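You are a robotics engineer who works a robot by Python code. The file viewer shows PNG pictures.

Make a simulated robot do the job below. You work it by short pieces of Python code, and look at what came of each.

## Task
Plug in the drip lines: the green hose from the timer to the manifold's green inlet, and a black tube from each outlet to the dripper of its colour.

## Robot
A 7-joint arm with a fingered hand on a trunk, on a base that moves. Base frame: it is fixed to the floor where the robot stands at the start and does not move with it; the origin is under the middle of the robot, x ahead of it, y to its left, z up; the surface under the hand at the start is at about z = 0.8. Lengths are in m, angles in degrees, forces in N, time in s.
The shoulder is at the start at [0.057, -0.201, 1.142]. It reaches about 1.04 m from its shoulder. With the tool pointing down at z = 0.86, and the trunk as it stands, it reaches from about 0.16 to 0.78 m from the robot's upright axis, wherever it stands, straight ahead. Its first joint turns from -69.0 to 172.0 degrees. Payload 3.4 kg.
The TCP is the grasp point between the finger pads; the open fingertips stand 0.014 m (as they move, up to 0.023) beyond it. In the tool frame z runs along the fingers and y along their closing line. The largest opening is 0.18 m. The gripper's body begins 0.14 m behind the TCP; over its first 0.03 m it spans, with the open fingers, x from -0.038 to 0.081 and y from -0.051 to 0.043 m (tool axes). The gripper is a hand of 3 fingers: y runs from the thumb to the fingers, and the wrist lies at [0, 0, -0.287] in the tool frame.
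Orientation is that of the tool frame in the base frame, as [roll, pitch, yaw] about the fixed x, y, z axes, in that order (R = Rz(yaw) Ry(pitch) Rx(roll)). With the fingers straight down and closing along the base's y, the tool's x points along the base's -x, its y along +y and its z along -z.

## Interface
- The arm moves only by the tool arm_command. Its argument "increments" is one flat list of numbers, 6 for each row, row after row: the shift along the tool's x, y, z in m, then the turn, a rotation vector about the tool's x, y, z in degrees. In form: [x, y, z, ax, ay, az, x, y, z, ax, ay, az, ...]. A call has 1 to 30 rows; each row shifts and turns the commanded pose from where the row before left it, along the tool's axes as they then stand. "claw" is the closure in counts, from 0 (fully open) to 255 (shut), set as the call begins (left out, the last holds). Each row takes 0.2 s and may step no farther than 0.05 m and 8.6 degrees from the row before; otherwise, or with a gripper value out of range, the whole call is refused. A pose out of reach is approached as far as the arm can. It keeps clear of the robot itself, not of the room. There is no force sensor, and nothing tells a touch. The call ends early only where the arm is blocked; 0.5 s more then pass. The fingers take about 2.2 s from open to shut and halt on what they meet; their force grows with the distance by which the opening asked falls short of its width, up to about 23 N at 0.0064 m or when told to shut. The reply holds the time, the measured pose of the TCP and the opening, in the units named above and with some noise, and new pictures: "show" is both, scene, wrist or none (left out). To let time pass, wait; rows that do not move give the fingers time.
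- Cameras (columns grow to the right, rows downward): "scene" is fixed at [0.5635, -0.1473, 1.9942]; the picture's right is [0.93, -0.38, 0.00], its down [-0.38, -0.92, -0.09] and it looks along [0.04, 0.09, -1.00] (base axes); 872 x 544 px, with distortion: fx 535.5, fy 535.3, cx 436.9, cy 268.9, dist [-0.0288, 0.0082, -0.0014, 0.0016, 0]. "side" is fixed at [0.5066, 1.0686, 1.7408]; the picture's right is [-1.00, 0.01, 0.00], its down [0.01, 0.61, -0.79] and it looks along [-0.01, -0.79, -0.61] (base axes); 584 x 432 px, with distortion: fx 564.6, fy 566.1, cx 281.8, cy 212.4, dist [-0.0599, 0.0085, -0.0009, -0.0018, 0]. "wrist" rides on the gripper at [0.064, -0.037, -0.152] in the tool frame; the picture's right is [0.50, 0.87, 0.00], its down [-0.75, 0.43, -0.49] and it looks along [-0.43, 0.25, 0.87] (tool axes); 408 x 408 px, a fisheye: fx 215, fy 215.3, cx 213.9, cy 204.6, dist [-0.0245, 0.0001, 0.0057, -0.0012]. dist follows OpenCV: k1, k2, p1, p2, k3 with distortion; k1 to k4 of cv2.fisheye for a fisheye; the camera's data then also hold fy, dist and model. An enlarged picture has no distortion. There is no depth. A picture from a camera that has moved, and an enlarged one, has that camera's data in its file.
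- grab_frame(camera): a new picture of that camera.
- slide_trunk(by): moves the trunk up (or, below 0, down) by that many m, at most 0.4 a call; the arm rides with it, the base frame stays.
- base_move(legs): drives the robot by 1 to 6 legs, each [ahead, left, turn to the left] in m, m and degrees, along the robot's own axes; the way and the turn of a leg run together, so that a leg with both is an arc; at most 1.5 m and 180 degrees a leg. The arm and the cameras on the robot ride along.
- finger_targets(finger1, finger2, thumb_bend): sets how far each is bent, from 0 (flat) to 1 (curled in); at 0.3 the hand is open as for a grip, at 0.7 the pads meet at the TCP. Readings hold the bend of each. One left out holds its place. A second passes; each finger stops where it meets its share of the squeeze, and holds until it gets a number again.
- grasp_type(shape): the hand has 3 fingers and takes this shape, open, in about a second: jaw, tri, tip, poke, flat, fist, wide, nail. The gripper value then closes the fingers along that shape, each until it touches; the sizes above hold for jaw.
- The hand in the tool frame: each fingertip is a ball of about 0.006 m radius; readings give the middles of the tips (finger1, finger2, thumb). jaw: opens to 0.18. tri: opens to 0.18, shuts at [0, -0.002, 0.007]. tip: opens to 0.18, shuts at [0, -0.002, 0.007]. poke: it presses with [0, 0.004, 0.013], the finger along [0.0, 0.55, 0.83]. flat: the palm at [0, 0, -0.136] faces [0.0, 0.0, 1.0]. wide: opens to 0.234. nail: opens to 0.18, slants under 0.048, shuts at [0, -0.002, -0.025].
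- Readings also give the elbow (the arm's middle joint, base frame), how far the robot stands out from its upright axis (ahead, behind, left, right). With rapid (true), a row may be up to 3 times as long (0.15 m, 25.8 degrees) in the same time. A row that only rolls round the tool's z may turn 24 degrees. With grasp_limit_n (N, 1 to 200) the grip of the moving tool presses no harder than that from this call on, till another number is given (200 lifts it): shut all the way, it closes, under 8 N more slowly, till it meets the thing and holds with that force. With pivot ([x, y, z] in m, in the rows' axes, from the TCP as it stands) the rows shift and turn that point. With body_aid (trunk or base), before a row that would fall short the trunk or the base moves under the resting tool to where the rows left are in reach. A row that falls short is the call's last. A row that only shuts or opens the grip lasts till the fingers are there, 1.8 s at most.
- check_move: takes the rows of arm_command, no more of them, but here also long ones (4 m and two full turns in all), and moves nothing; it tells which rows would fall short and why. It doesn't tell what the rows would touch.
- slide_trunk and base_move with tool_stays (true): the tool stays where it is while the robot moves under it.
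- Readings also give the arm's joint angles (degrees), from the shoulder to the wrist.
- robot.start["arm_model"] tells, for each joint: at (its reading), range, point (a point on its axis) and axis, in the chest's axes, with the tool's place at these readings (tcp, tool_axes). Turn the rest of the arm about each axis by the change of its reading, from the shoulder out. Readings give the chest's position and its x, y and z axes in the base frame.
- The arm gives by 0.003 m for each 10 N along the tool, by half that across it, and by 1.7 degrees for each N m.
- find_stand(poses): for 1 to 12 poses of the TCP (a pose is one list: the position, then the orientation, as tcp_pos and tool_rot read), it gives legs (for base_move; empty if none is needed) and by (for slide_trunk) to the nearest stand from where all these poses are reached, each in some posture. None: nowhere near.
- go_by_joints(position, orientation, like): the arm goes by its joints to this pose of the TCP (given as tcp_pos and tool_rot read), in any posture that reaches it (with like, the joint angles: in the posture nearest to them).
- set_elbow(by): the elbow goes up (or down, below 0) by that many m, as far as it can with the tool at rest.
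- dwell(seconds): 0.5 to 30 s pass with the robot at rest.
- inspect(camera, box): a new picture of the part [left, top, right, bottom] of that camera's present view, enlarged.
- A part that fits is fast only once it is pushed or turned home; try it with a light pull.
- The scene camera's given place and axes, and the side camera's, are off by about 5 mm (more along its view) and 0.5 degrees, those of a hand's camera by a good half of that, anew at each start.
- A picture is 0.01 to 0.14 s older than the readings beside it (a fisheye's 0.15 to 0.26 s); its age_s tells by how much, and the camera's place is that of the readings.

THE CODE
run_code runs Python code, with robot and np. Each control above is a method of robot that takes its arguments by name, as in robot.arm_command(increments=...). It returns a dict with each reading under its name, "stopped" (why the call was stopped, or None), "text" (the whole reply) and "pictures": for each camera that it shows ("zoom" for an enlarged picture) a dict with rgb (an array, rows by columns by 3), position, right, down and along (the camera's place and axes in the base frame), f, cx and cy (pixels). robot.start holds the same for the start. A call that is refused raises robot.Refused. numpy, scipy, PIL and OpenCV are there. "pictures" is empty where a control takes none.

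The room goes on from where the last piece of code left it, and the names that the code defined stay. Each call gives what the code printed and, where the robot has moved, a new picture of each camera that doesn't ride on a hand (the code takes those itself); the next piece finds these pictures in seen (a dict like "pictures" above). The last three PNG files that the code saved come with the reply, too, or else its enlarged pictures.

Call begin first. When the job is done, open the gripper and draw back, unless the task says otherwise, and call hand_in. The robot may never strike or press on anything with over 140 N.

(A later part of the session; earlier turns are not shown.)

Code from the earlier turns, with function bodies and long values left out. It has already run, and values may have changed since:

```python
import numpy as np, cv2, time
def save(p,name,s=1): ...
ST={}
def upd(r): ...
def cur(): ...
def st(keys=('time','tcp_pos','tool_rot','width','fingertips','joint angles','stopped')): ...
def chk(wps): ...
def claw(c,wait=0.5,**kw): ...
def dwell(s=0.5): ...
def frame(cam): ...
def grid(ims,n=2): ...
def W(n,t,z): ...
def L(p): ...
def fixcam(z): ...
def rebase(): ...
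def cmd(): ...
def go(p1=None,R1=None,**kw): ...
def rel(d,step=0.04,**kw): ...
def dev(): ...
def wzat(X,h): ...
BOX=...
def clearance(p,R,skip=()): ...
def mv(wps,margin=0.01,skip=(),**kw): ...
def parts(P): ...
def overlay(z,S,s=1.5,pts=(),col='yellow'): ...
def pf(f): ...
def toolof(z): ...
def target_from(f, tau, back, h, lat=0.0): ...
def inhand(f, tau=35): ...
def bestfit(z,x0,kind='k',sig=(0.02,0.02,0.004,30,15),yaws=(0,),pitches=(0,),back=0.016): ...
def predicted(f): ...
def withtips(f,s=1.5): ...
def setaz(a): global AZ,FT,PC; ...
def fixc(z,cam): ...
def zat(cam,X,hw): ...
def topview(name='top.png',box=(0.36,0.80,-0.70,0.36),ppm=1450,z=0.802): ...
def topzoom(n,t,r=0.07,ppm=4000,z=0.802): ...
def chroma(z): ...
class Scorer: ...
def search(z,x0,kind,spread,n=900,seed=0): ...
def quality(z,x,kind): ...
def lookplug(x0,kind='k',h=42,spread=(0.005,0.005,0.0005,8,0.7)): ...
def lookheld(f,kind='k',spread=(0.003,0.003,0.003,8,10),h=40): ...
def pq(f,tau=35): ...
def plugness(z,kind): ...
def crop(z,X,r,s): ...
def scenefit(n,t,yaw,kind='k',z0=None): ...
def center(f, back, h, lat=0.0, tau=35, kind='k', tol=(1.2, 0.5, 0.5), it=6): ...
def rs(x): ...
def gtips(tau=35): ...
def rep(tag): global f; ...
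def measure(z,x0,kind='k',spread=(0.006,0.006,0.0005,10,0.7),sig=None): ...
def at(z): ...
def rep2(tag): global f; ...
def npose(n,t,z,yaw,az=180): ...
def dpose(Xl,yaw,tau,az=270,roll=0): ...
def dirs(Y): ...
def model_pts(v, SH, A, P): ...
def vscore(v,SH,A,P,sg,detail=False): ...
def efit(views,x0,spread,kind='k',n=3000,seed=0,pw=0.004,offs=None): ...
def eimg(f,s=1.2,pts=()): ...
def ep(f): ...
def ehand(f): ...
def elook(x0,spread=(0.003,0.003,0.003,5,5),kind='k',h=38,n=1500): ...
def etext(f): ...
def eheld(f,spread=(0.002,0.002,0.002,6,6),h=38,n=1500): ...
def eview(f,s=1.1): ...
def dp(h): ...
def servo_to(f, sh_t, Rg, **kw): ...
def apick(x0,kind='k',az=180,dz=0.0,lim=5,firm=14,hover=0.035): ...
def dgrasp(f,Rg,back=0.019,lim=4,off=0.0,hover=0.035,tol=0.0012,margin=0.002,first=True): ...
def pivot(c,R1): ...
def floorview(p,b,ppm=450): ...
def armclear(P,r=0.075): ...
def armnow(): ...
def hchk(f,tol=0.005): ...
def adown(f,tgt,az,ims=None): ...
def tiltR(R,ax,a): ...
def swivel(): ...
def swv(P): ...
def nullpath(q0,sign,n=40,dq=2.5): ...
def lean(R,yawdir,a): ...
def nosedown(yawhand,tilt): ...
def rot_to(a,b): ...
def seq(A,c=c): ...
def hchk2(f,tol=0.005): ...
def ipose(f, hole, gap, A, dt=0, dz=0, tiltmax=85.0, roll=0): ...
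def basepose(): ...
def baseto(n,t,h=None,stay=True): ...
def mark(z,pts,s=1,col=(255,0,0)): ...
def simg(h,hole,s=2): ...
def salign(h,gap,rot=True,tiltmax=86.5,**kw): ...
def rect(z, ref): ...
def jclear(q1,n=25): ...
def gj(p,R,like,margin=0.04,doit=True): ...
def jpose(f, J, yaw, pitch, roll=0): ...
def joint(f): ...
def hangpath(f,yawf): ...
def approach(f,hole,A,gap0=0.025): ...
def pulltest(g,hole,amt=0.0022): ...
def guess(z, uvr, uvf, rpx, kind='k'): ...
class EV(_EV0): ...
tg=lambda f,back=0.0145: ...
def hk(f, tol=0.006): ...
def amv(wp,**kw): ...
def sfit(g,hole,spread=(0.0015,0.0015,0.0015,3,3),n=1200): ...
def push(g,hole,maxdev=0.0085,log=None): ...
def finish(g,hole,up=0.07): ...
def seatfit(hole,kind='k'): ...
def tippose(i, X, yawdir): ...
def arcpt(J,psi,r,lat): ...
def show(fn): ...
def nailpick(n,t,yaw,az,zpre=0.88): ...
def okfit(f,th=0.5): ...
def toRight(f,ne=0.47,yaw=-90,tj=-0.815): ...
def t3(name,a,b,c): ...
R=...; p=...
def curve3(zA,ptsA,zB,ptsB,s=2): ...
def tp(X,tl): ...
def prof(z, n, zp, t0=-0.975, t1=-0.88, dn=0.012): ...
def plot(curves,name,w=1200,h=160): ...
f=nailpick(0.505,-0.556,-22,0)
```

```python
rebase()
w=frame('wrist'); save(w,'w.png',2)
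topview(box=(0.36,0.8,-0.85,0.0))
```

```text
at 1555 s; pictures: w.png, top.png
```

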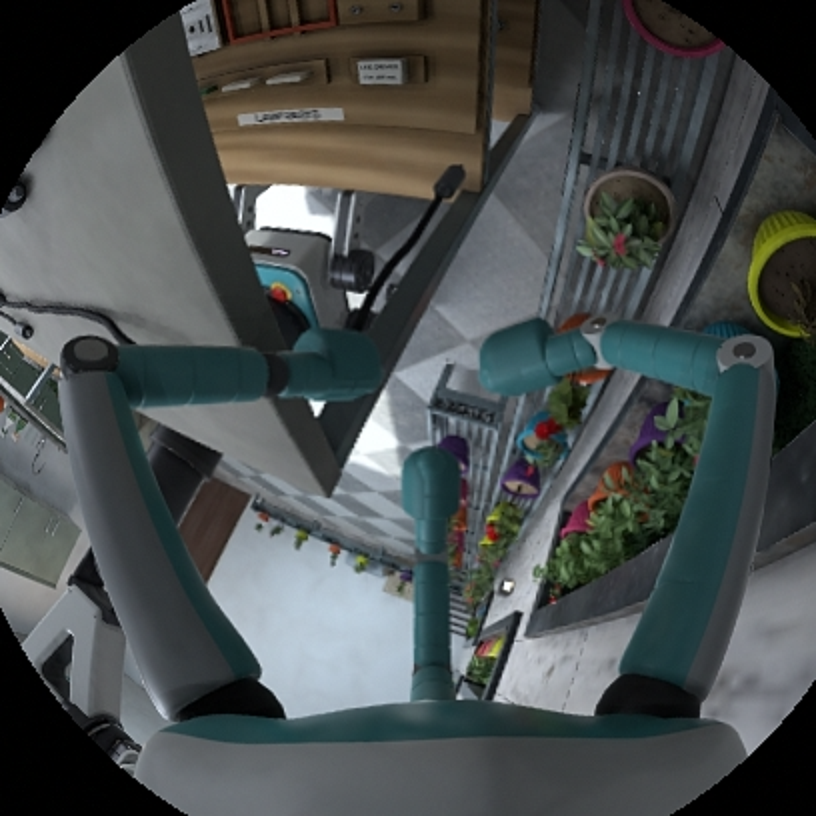

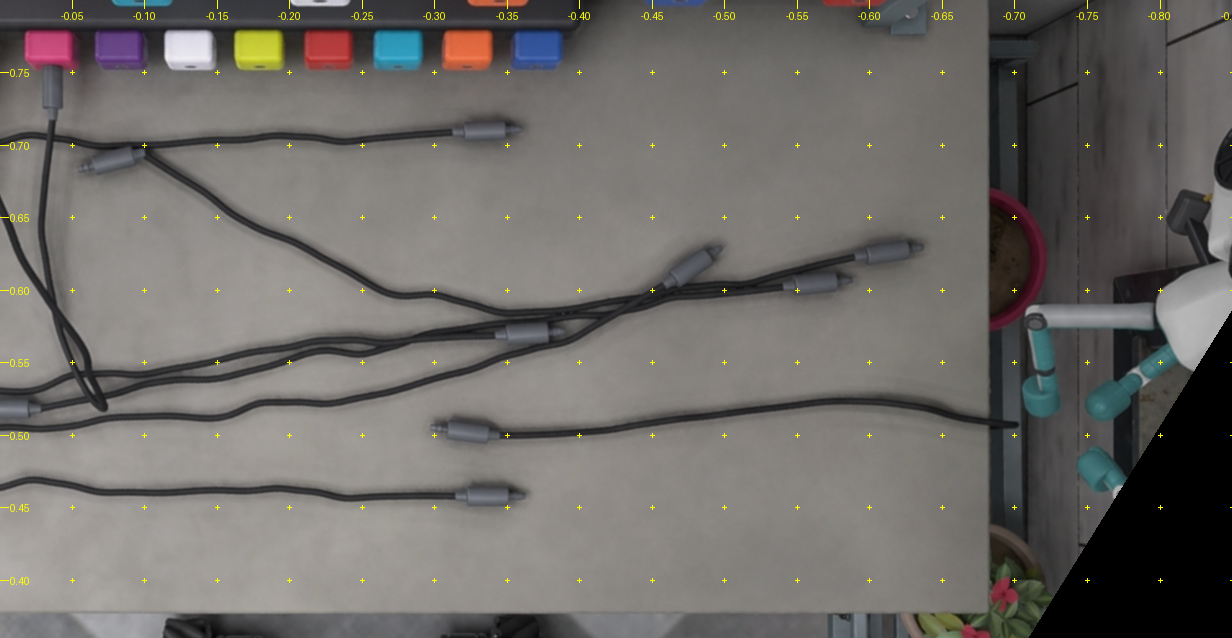

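```python
def sfx(n,t,yaw):
    r=scenefit(n,t,yaw); return r
r0=sfx(0.503,-0.325,86); print(type(r0), r0['x'] if isinstance(r0,dict) else r0)
rel((-0.005,-0.005,0.06),step=0.03)
mv([npose(0.50,-0.55,0.90,40,0),npose(0.503,-0.325,0.86,86,0)],step=0.05)
claw(196,wait=0.0,grasp_limit_n=200)
save(frame('wrist'),'w.png',2)
```

```text
<class 'dict'> [ 0.5041 -0.3089  0.8024 83.1034 -0.0229]
at 1563 s; pictures: scene, side, w.png
```

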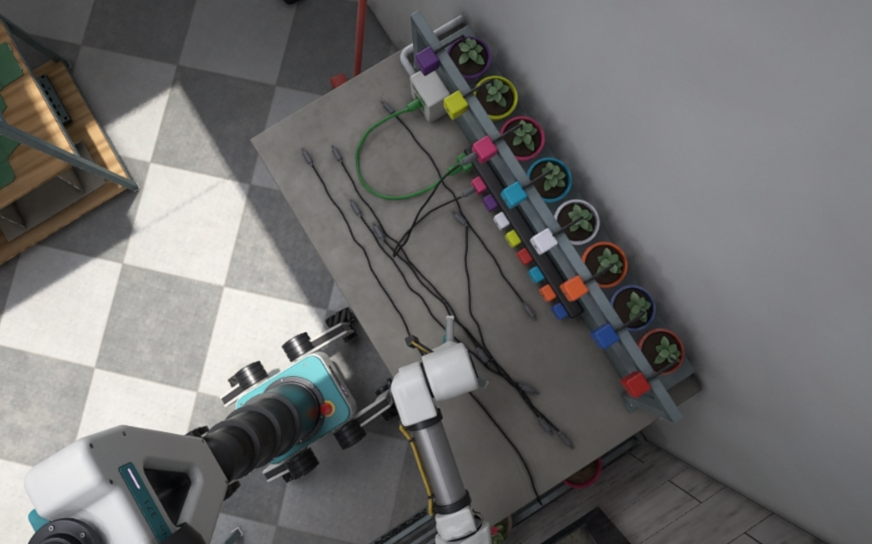

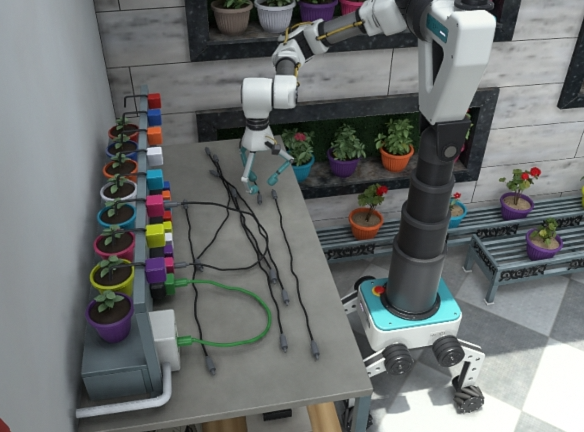

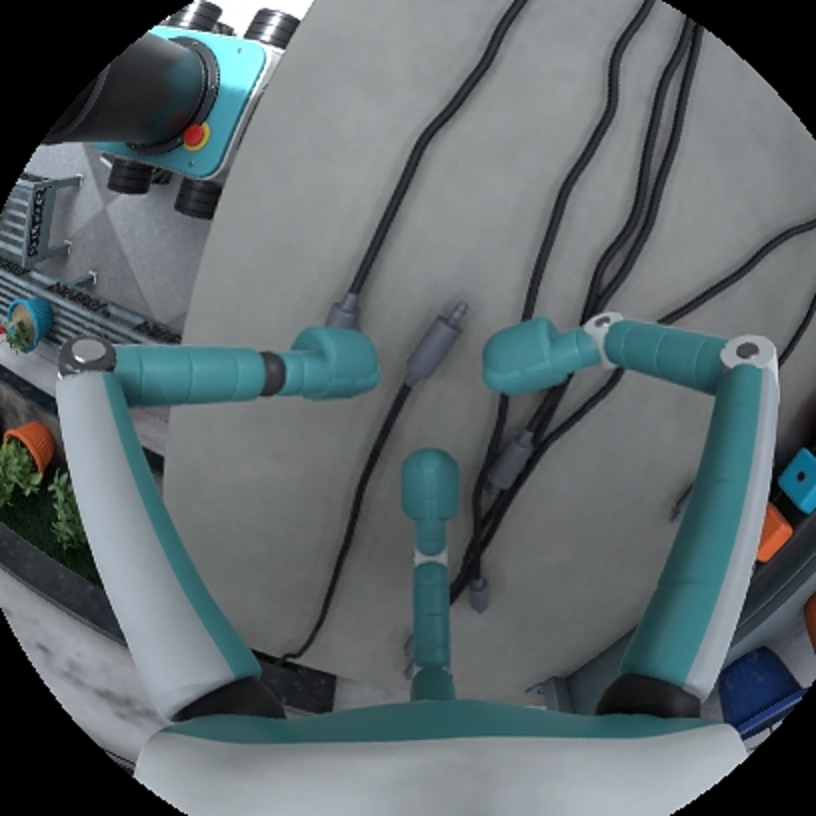

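```python
f,ims=apick(r0['x'].copy(),'k',0); save(grid(ims,len(ims)),'pick.png')
J0=joint(f); print(J0)
amv(jpose(f,np.array([0.50,J0[1]+0.07,0.815]),88,0),step=0.008); dwell(); hchk(f,0.007)
topview(box=(0.36,0.8,-0.85,0.0)); save(frame('wrist'),'w.png',2)
```

```text
tool: sh [15.7  2.2 12.6] a [ 1.     0.004 -0.005] | x [ 0.5045 -0.3078  0.8037 83.0109  0.3764] [(0.41, 0.98, 1.0)] [-2.6  0.2  0.9]
 tool: sh [ 15.5  -2.1 -18.9] a [1.    0.013 0.023] | x [ 0.5051 -0.3077  0.8034 82.4364 -1.1642] [(0.42, 0.95, 1.0)] [-3.4  0.2 -0.5]
  down [-3.7  0.7 -0.4]
  shut [[0.0117, 0.0071, -0.0266], [-0.0133, 0.008, -0.0247], [0.0002, -0.016, -0.0243]] [-3.5  0.7 -0.4]
 tool: sh [ 14.8  -2.  -21.6] a [0.996 0.077 0.046] | x [ 0.5079 -0.3081  0.8145 77.8419 -2.597 ] [(0.4, 0.79, 0.58)] [-1.2  0.7 -1.2]
  held [[0.009, 0.0072, -0.0267], [-0.0089, 0.0066, -0.0255], [0.0003, -0.0138, -0.0261]]
[ 0.5002 -0.3435  0.8161]
TOO CLOSE (0.0089, 'table', (-0.033, 0.019, -0.022))
Traceback (most recent call last):
  File "code240", line 3, in <module>
    amv(jpose(f,np.array([0.50,J0[1]+0.07,0.815]),88,0),step=0.008); dwell(); hchk(f,0.007)
    ~~~^^^^^^^^^^^^^^^^^^^^^^^^^^^^^^^^^^^^^^^^^^^^^^^^^^^^^^^^^^^^
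  File "code178", line 11, in amv
    r=mv(wp,**kw); a=armnow()
Short
at 1571 s; pictures: scene, side, pick.png
```

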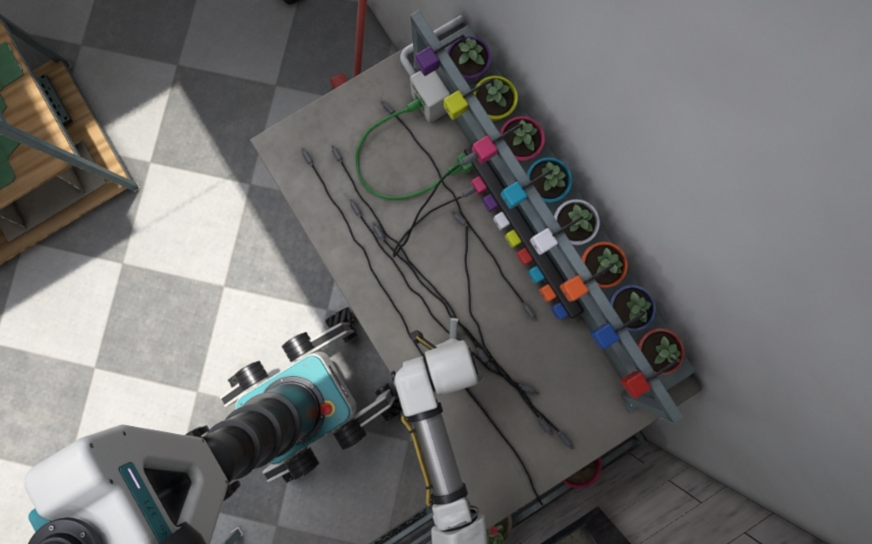

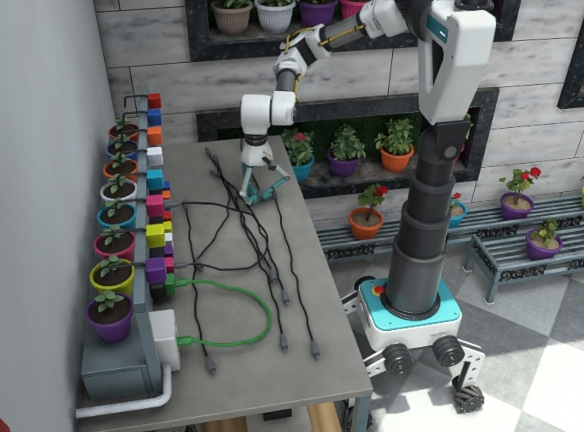

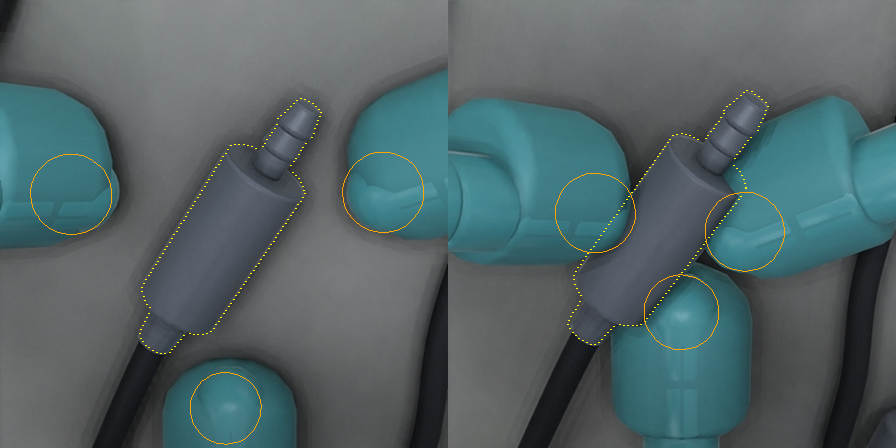

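```python
rel((0,0.065,0),step=0.008); dwell(1.0)
def putdown(f,dz=0.0115):
    rel((0,0,-dz),step=0.004); dwell(); print('  put',dev())
    claw(195,wait=0.8)
    rel((0,0,0.06),step=0.02)
putdown(f)
amv(npose(0.46,-0.50,0.93,-90,180)); dwell()
topview(box=(0.36,0.8,-0.85,0.0)); save(frame('wrist'),'w.png',2)
```

```text
put [-1.6  1.9  1.8]
at 1583 s; pictures: scene, side, top.png, w.png
```

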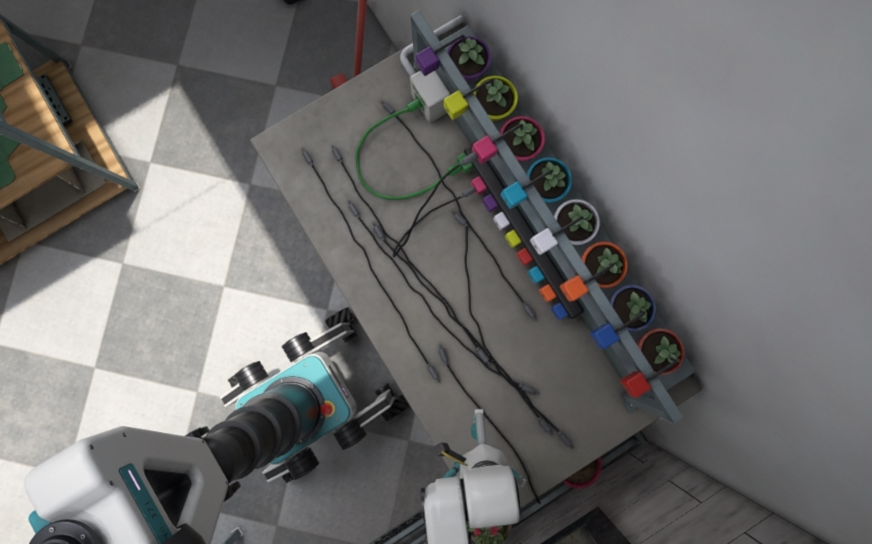

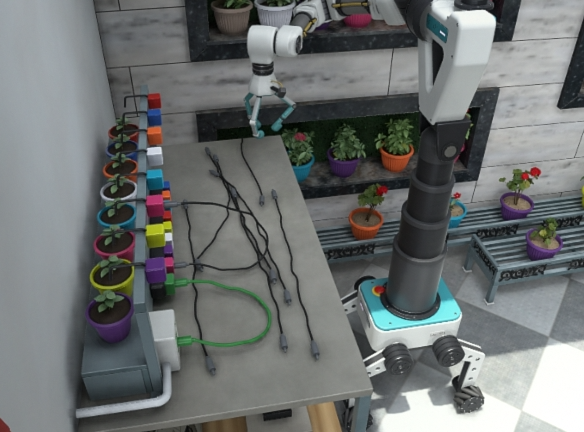

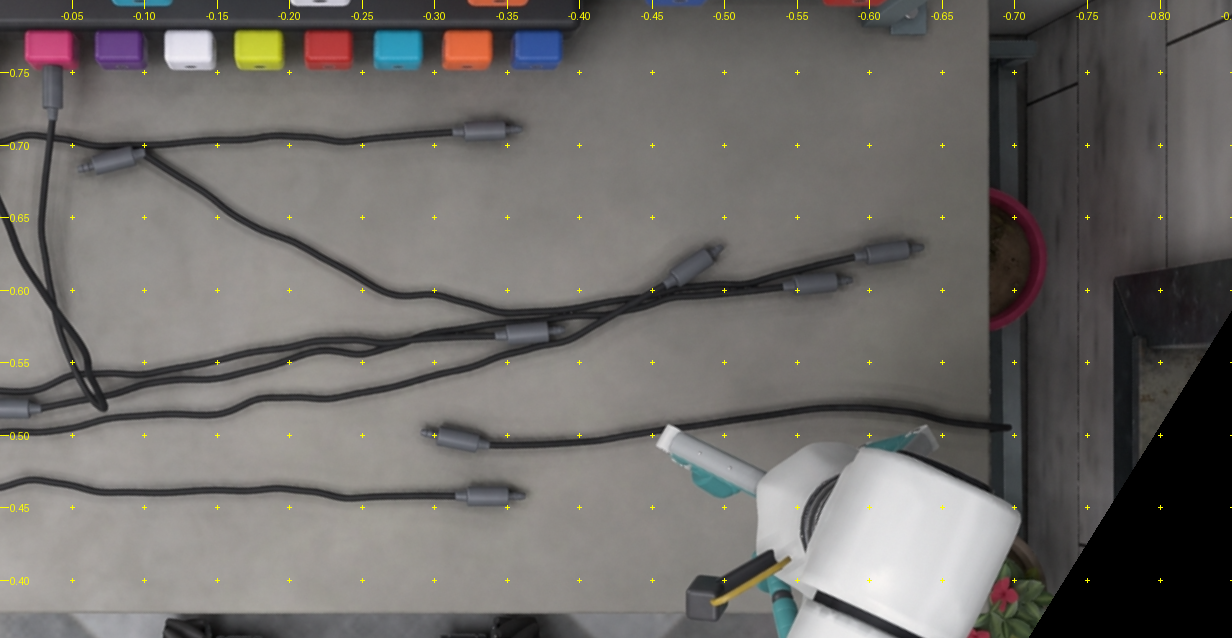

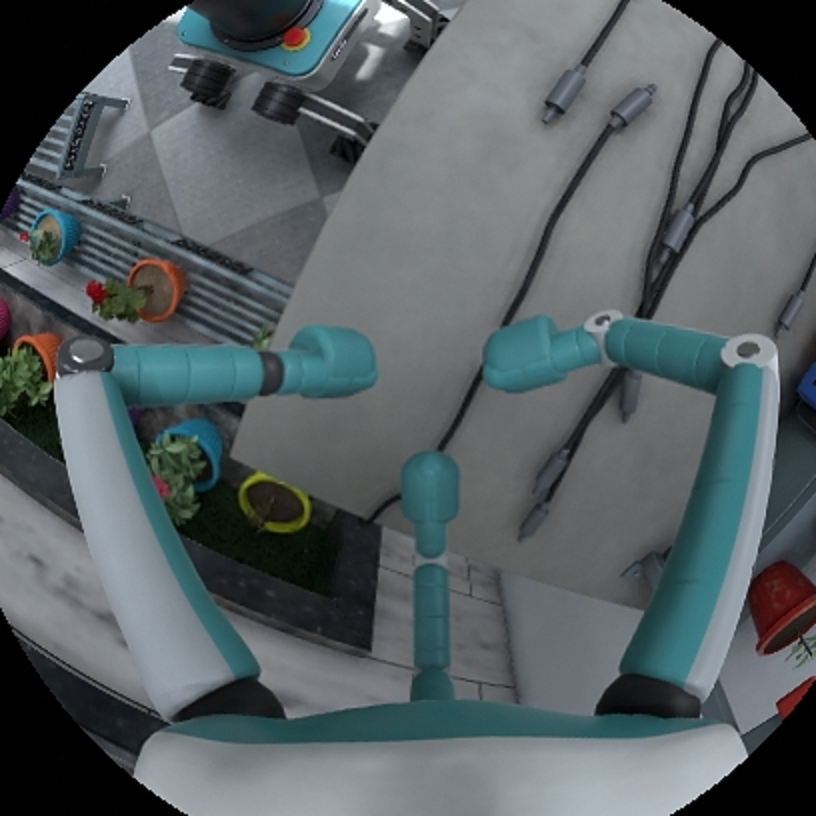

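```python
upd(robot.grasp_type(shape='jaw')); claw(195,wait=0,grasp_limit_n=200)
amv(dpose(np.array([0.50,-0.80,0.88]),-90,0))
amv(dpose(np.array([0.505,-0.80,0.70]),-90,-5),step=0.03); dwell(); print(armnow())
w=frame('wrist'); save(w,'w.png',2)
zq=wzat(W(0.505,-0.715,0.63),55); save(zq,'a.png',2)
```

```text
((0.088, 'rwall', 'fore'), array([ 0.048, -0.452,  1.292]), array([ 0.183, -0.795,  1.176]), [48.7, 67.4, -77.3, 78.7, 84.4, -60.4, -80.5])
at 1593 s; pictures: scene, side, w.png, a.png
```

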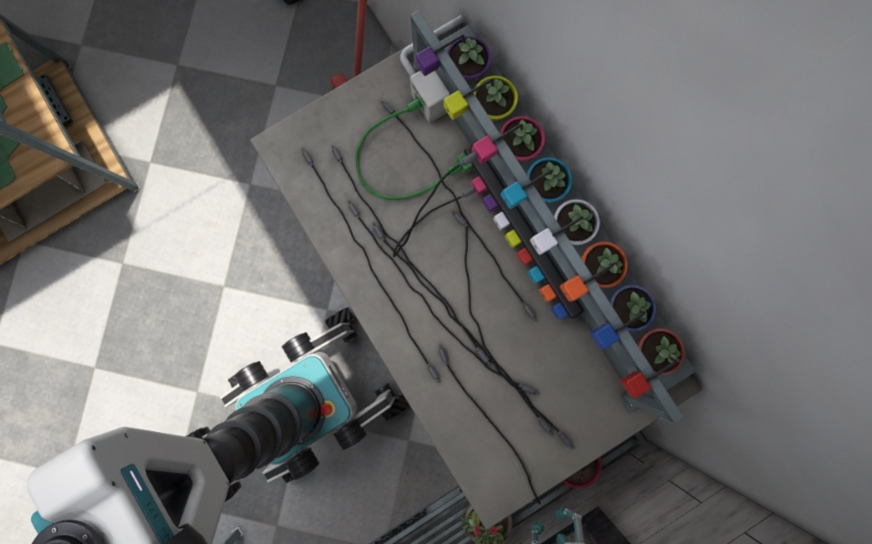

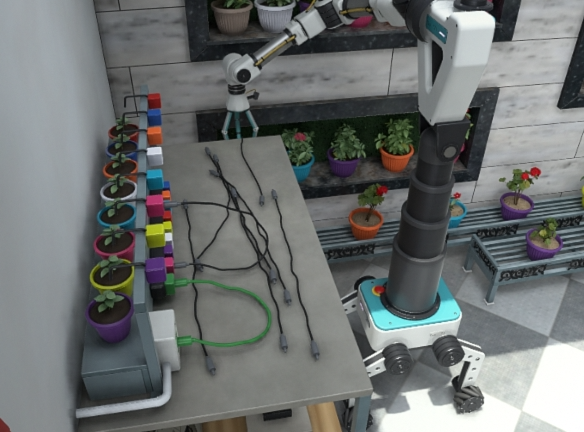

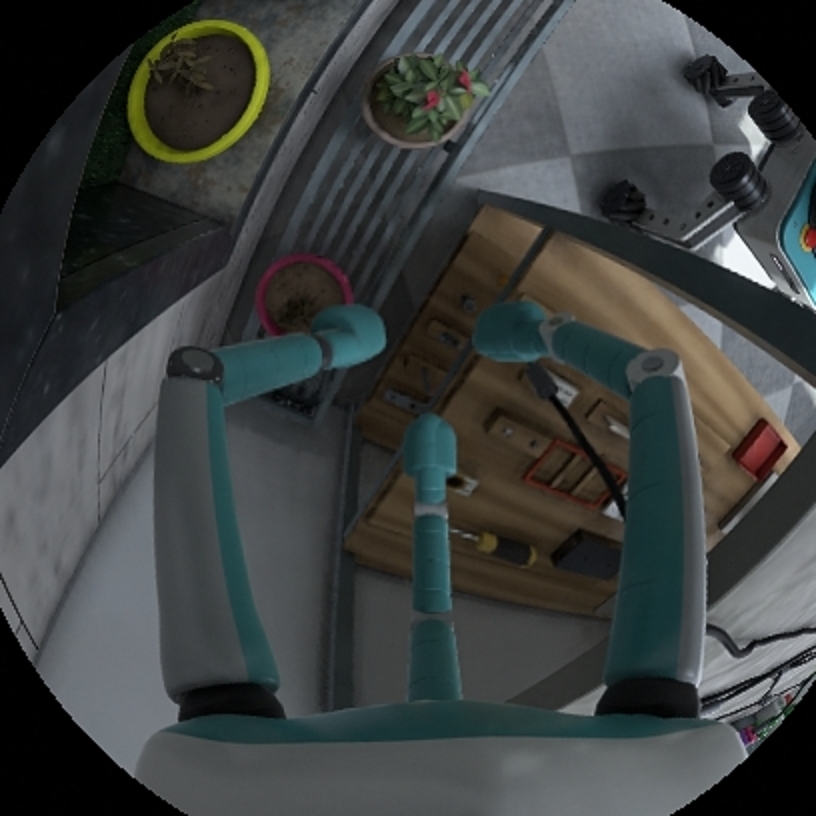

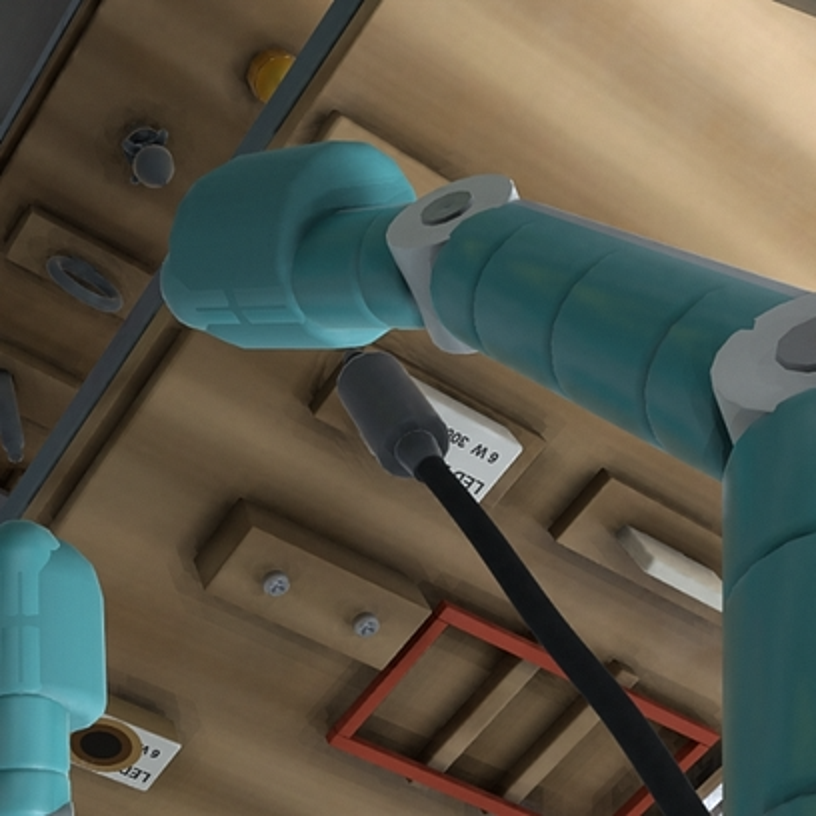

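```python
x0=guess(zq,(412/2,440/2),(372/2,385/2),36/2); print(x0)
f=elook(np.array([x0[0],x0[1],x0[2],-90,-80]),spread=(0.006,0.006,0.008,40,8),n=4000); print(etext(f)); save(eview(f),'a.png')
G=L(f['sh']-0.0165*f['a']); print(G)
for yaw in (-100,-90,-80):
    print(yaw,[ (tau,round(float(clearance(*dpose(G,yaw,tau))[0]),4)) for tau in (-15,-10,-5,0,5)])
```

```text
[  0.5052  -0.7016   0.6019  61.0991 -83.9297]
 tool: sh [ -3.4  88.8 114.3] a [ 0.013 -0.128  0.992] | x [   0.5052   -0.7017    0.5992 -115.8555  -87.6157] [(0.69, 0.72, 0.94)] [-0.6  0.7 -1.7]
None
[ 0.5055 -0.7011  0.6157]
-100 [(-15, -0.012), (-10, -0.012), (-5, -0.0186), (0, -0.0329), (5, -0.0472)]
-90 [(-15, -0.0119), (-10, -0.012), (-5, -0.0184), (0, -0.0329), (5, -0.0475)]
-80 [(-15, -0.012), (-10, -0.012), (-5, -0.0186), (0, -0.0329), (5, -0.0472)]
at 1593 s; pictures: a.png
```

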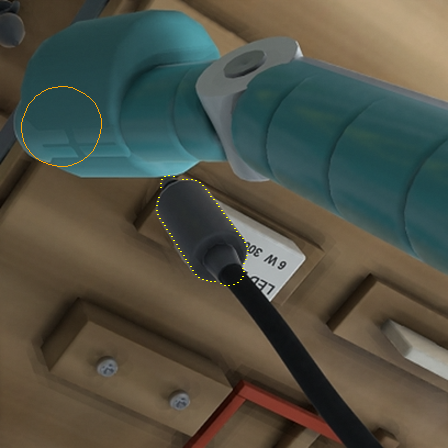

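```python
BOX['table']=((0.379,0.92),(-0.682,0.333),(0.75,0.7955))
BOX['under']=((0.379,0.92),(-0.682,0.333),(0.0,0.50))
BOX['legR']=((0.376,0.405),(-0.683,-0.652),(0,0.79)); BOX['legL']=((0.376,0.405),(0.303,0.334),(0,0.79))
for yaw in (-100,-90,-80):
    print(yaw,[ (tau,round(float(clearance(*dpose(G,yaw,tau))[0]),4)) for tau in (-20,-17,-15,-13,-10)])
print(clearance(*dpose(G,-90,-15)))
print(chk([dpose(G+np.array([0,-0.045,0.035]),-90,-16),dpose(G,-90,-16)]))
wf=fixcam(w); 
pts=[W(n,-0.682,z) for n in (0.40,0.45,0.5,0.55,0.6,0.7) for z in (0.7955,0.775,0.765,0.755)]
zz=wzat(W(0.56,-0.682,0.77),70); save(mark(zz,pts,2),'a.png')
```

```text
-100 [(-20, 0.0233), (-17, 0.0152), (-15, 0.0097), (-13, 0.0041), (-10, -0.0043)]
-90 [(-20, 0.0242), (-17, 0.0159), (-15, 0.0103), (-13, 0.0047), (-10, -0.0039)]
-80 [(-20, 0.0233), (-17, 0.0152), (-15, 0.0097), (-13, 0.0041), (-10, -0.0043)]
(0.0103, 'table', (0.0, 0.0, -0.16))
every row is in reach
fingertips at the last pose, as now bent (base frame): [[0.592, -0.596, 0.62], [0.638, -0.588, 0.62], [0.622, -0.631, 0.609]]
at 1593 s; pictures: scene, side, a.png
```

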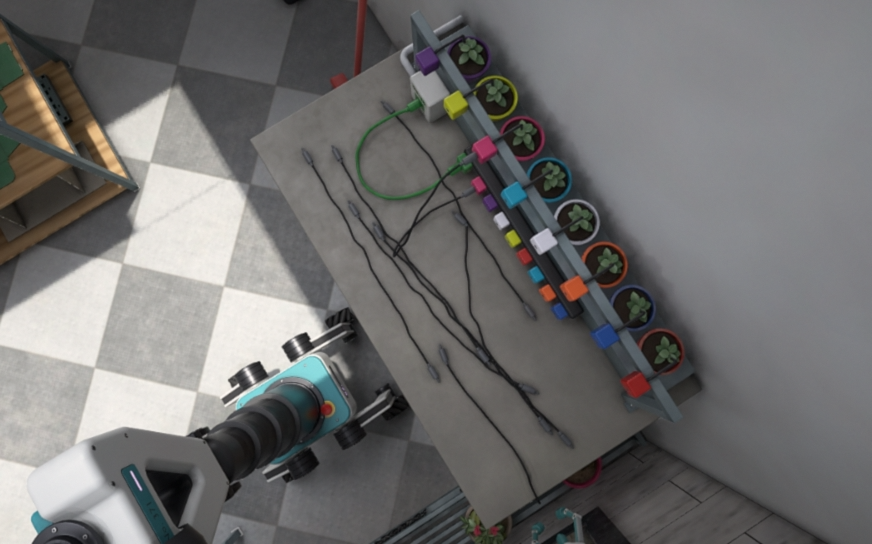

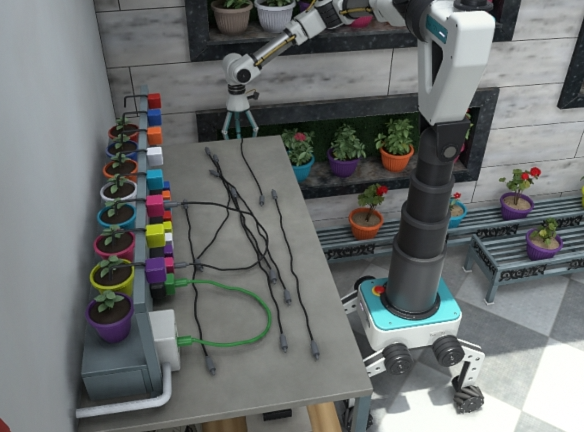

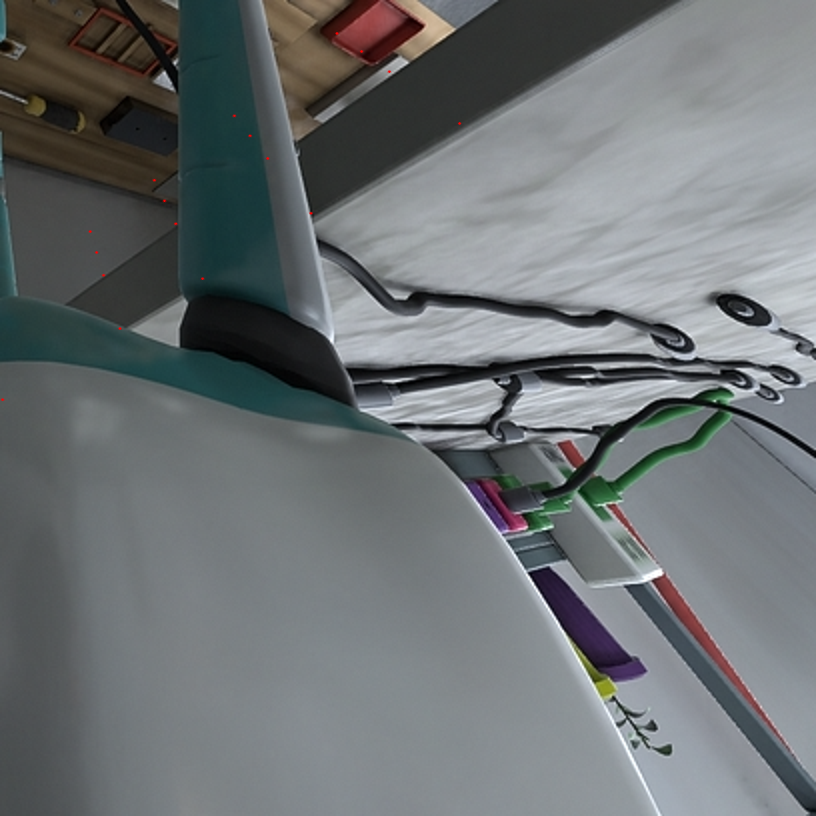

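```python
BOX['table']=((0.379,0.92),(-0.682,0.333),(0.77,0.7955))
tau=-16; Rg=dpose(G,-90,tau)[1]
amv(dpose(G+np.array([0,-0.05,0.03]),-90,tau),step=0.02); dwell(); print(armnow())
f=elook(f['x'],spread=(0.003,0.003,0.004,40,5),n=2500); print(etext(f)); okfit(f); ims=[eview(f)]
servo_to(f,(0,0.002,0.045),Rg,margin=0.002,step=0.01); dwell(1.0)
f=elook(f['x'],spread=(0.003,0.004,0.003,40,5),n=2500); print(etext(f)); ims.append(eview(f))
save(grid(ims),'a.png'); save(frame('wrist'),'w.png',2)
```

```text
((0.082, 'rwall', 'fore'), array([ 0.048, -0.452,  1.292]), array([ 0.205, -0.769,  1.138]), [44.4, 60.0, -73.6, 66.6, 96.7, -58.4, -93.5])
 tool: sh [-1.8 36.3 60.7] a [ 0.011 -0.297  0.955] | x [   0.5062   -0.7006    0.6015 -120.7205  -88.5638] [(0.63, 0.68, 0.85)] [-0.6  0.7 -1.5]
None
 tool: sh [ 0.8  1.  45.6] a [ 0.02  -0.302  0.953] | x [   0.5049   -0.7025    0.6014 -127.6808  -87.8439] [(0.64, 0.72, 1.0)] [ 0.2 -0.5 -0.6]
None
at 1597 s; pictures: scene, side, a.png, w.png
```

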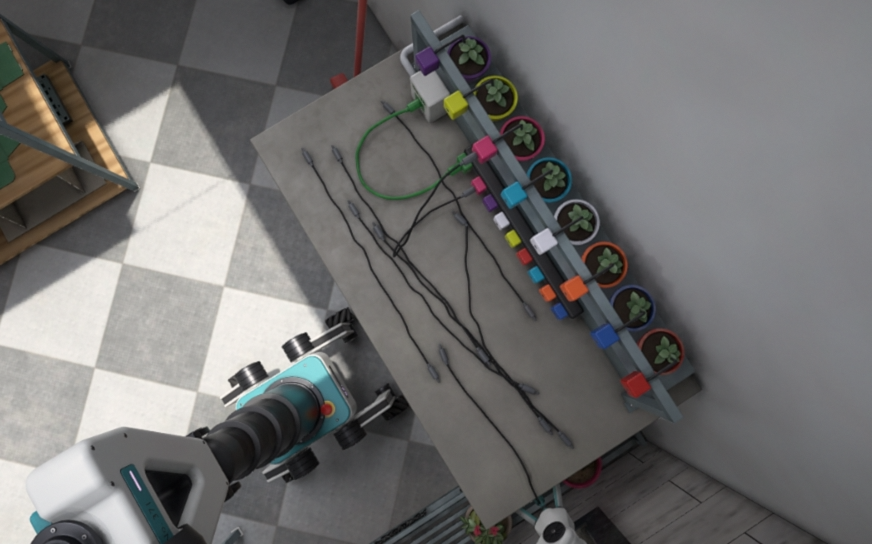

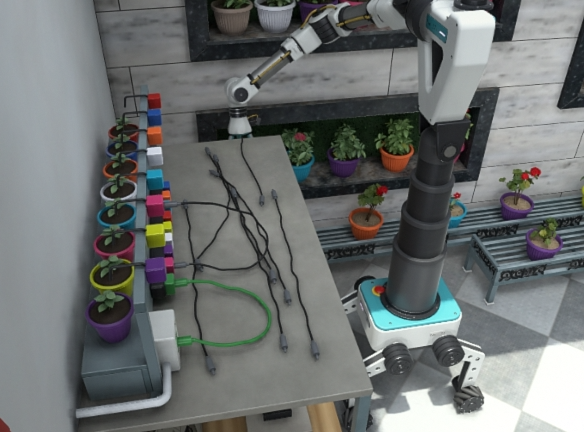

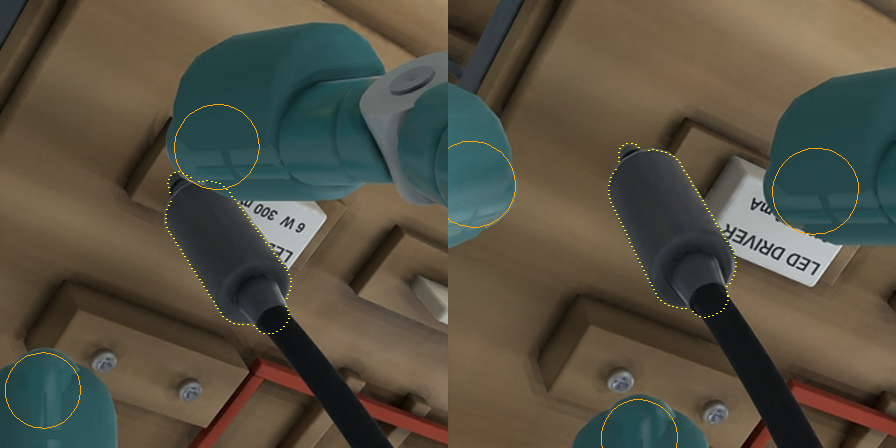

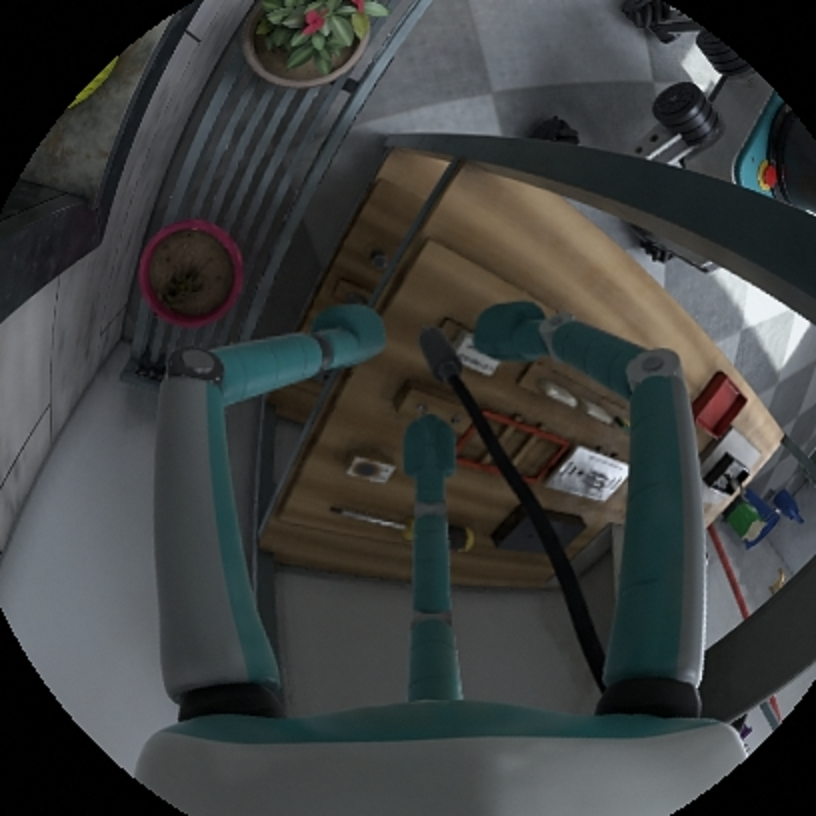

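```python
f,ims=dgrasp(f,Rg,back=0.0165,lim=4,first=False,margin=0.0)
claw(255,grasp_limit_n=8); f=eheld(f); print(etext(f)); claw(255,grasp_limit_n=12); f=eheld(f); print(etext(f),ST['fingertips']); ims.append(eview(f))
save(grid(ims,3),'b.png')
```

```text
tool: sh [ 3.8  0.1 19. ] a [ 0.002 -0.3    0.954] | x [  0.5016  -0.6993   0.6062 -99.4251 -88.4098] [(0.65, 0.66, 1.0)] [ 0.   0.2 -1.9]
 tool: sh [ 9.6 -2.7 22.7] a [ 0.049 -0.297  0.954] | x [   0.4914   -0.696     0.6065 -154.5604  -86.7762] [(0.62, 0.67, 1.0)] [-1.2 -0.1  0.7]
 tool: sh [ 7.9 -4.9 23.2] a [ 0.071 -0.295  0.953] | x [   0.484    -0.6949    0.6081 -164.2138  -85.6426] [(0.68, 0.66, 1.0)] [-0.5  0.5  1.7]
 tool: sh [ 6.  -3.6 24.6] a [-0.066 -0.136  0.988] | x [  0.4858  -0.6932   0.607   66.009  -81.0164] [(0.33, 0.65, 0.61)] [-0.5  0.5  1.7]
  held [[0.0076, 0.0048, 0.0072], [-0.0031, -0.0004, 0.0075], [-0.0003, -0.0117, 0.0073]]
 tool: sh [ 5.6 -2.3 24.2] a [-0.093 -0.088  0.992] | x [  0.4861  -0.6921   0.6078  64.3863 -77.8403] [(0.34, 0.7, 0.63)] [-0.5  0.5  1.7]
None
 tool: sh [ 5.4 -1.9 25.9] a [-0.082 -0.082  0.993] | x [  0.4863  -0.6912   0.6062  67.9901 -77.7797] [(0.33, 0.69, 0.68)] [-0.5  0.5  1.7]
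None [[0.0041, 0.0017, 0.0078], [-0.0034, 0.0016, 0.0078], [-0.0008, -0.0052, 0.0061]]
at 1613 s; pictures: scene, side, b.png
```

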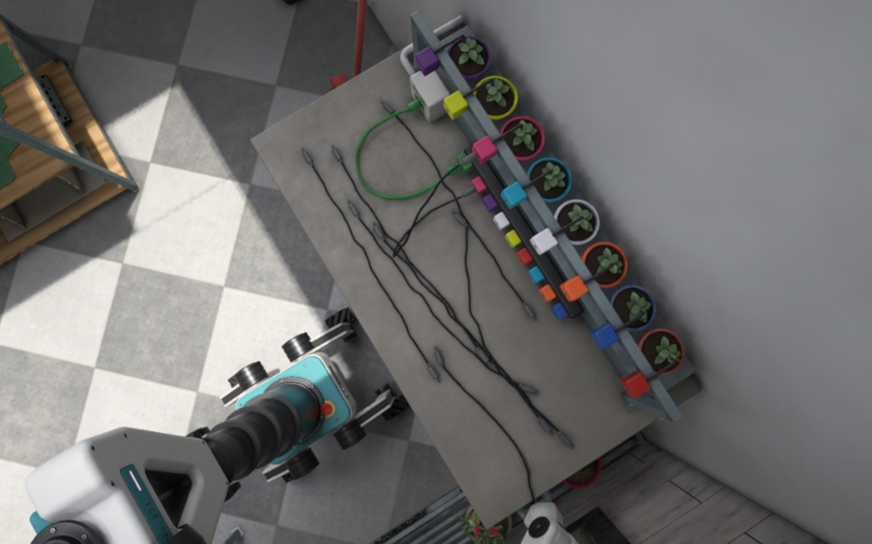

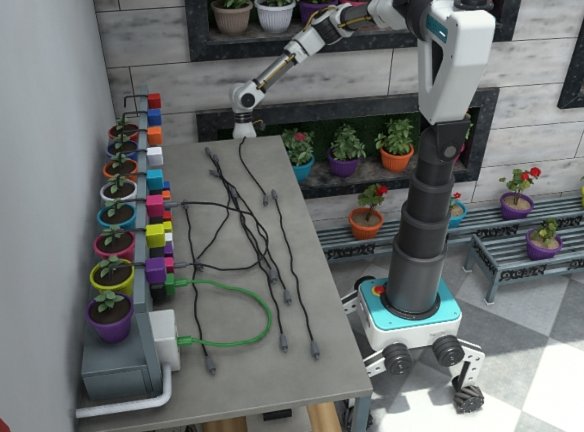

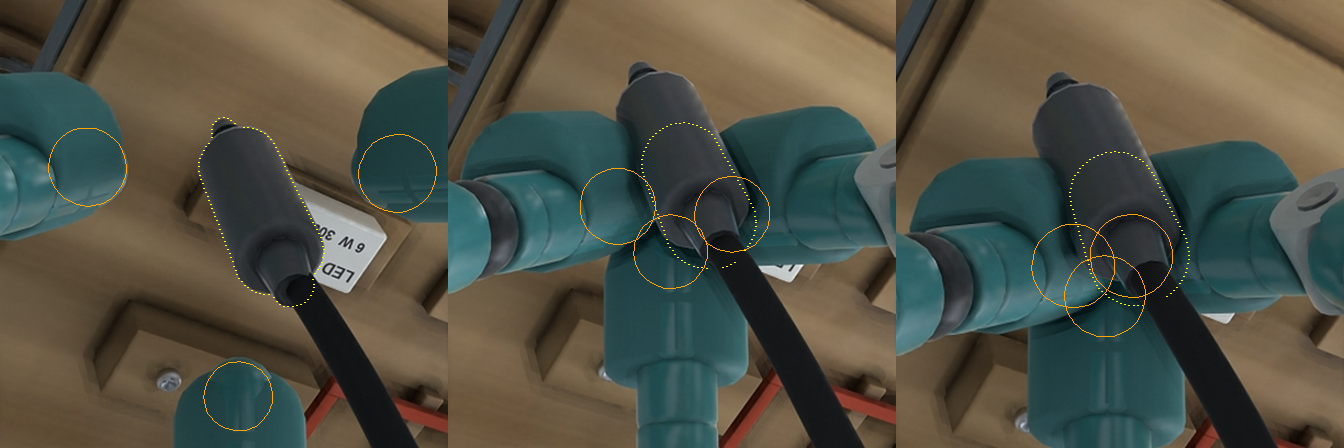

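```python
claw(195,wait=0.5,grasp_limit_n=200)
Gc=L(cur()[0]+cur()[1]@np.array([0,0,0.007])); print(Gc)
tau=-21; Rg=dpose(G,-90,tau)[1]
amv(dpose(Gc+np.array([0.004,-0.005,0.0]),-90,tau),step=0.004,astep=2,margin=0.0); dwell(1.5)
f=elook(np.array([0.49,-0.70,0.607,-120,-87]),spread=(0.006,0.005,0.004,60,5),n=4000); print(etext(f)); save(eview(f),'a.png')
save(frame('wrist'),'w.png',2); print(armnow())
```

```text
[ 0.4928 -0.6955  0.6272]
 tool: sh [ 3.3 -8.7 24.8] a [ 0.057 -0.4    0.915] | x [   0.4927   -0.7028    0.6057 -142.7198  -85.7344] [(0.62, 0.73, 1.0)] [0.8 0.4 0.1]
None
((0.09, 'table', 'fore'), array([ 0.048, -0.452,  1.293]), array([ 0.204, -0.763,  1.126]), [42.1, 58.3, -73.0, 67.6, 100.6, -56.5, -94.4])
at 1618 s; pictures: scene, side, a.png, w.png
```

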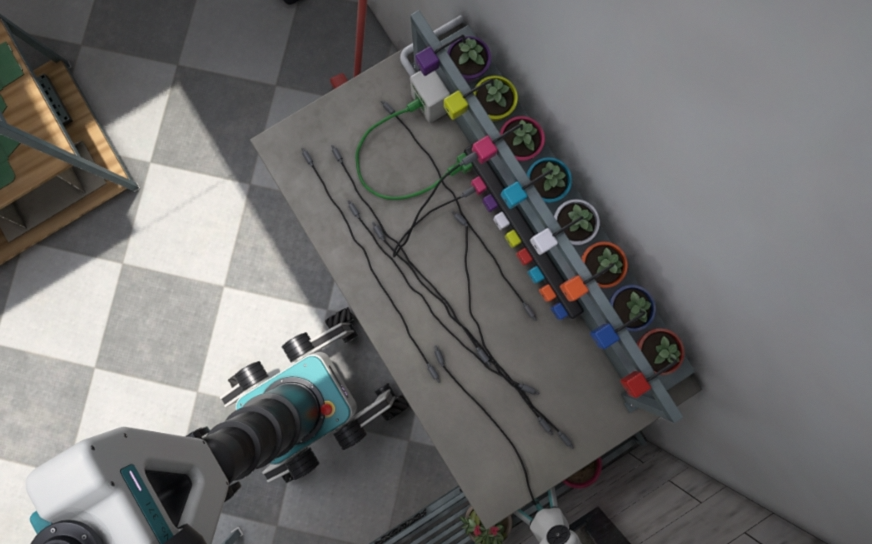

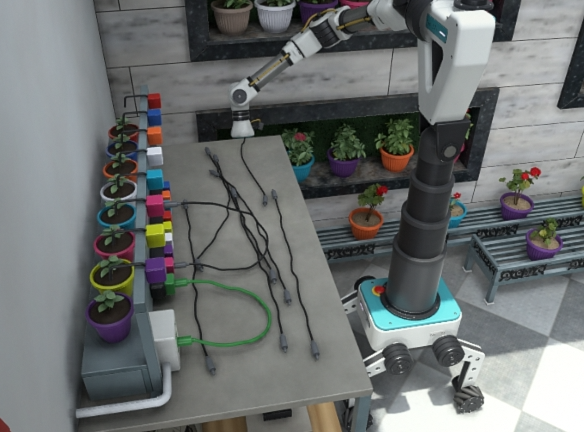

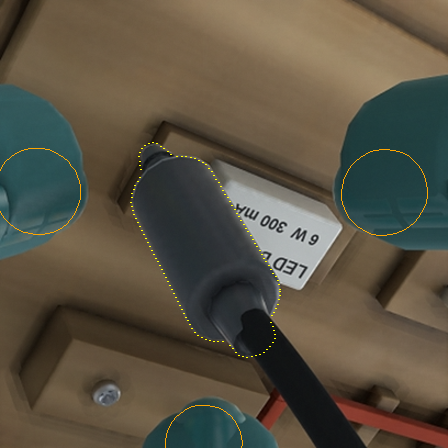

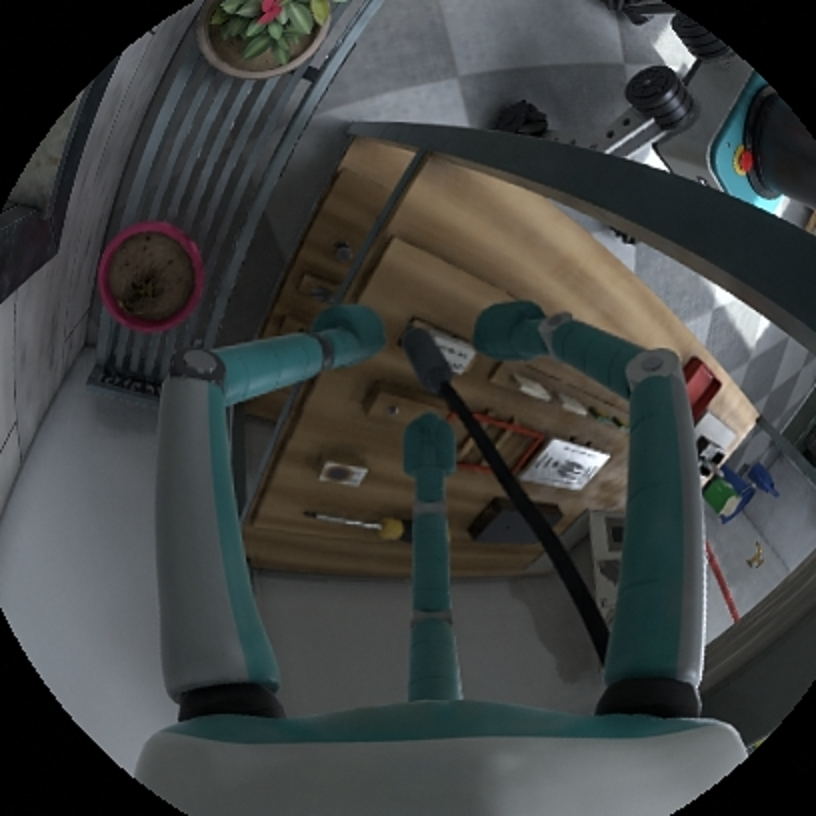

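```python
servo_to(f,(0.001,-0.0085,0.0225),Rg,margin=0.0,step=0.003); dwell(1.0)
f=elook(f['x'],spread=(0.002,0.002,0.002,40,4),n=2000); print(etext(f)); ims=[eview(f)]
c=f['sh_t']-f['a_t']*(f['sh_t'][2]-0.007)/f['a_t'][2]; print(c)
if abs(c[0])<0.003 and abs(c[1]+0.001)<0.004:
    claw(255,grasp_limit_n=4,wait=1.0); f=eheld(f,spread=(0.003,0.003,0.002,10,10),n=3000); print(etext(f),ST['fingertips']); ims.append(eview(f))
save(grid(ims,2),'b.png')
```

```text
tool: sh [ 1.4 -8.8 22.1] a [ 0.051 -0.396  0.917] | x [   0.4923   -0.7028    0.608  -143.355   -86.1388] [(0.66, 0.69, 1.0)] [ 1.2 -0.2  0.8]
None
[ 0.0005 -0.0022  0.007 ]
 tool: sh [-0.4 -5.  22.7] a [ 0.017 -0.308  0.951] | x [  0.4941  -0.6991   0.6089 110.9042 -86.7082] [(0.49, 0.46, 0.53)] [ 1.3 -0.2  0.8]
None [[0.0105, 0.0053, 0.0069], [-0.0105, 0.0058, 0.0069], [0.0, -0.012, 0.0071]]
at 1623 s; pictures: scene, side, b.png
```

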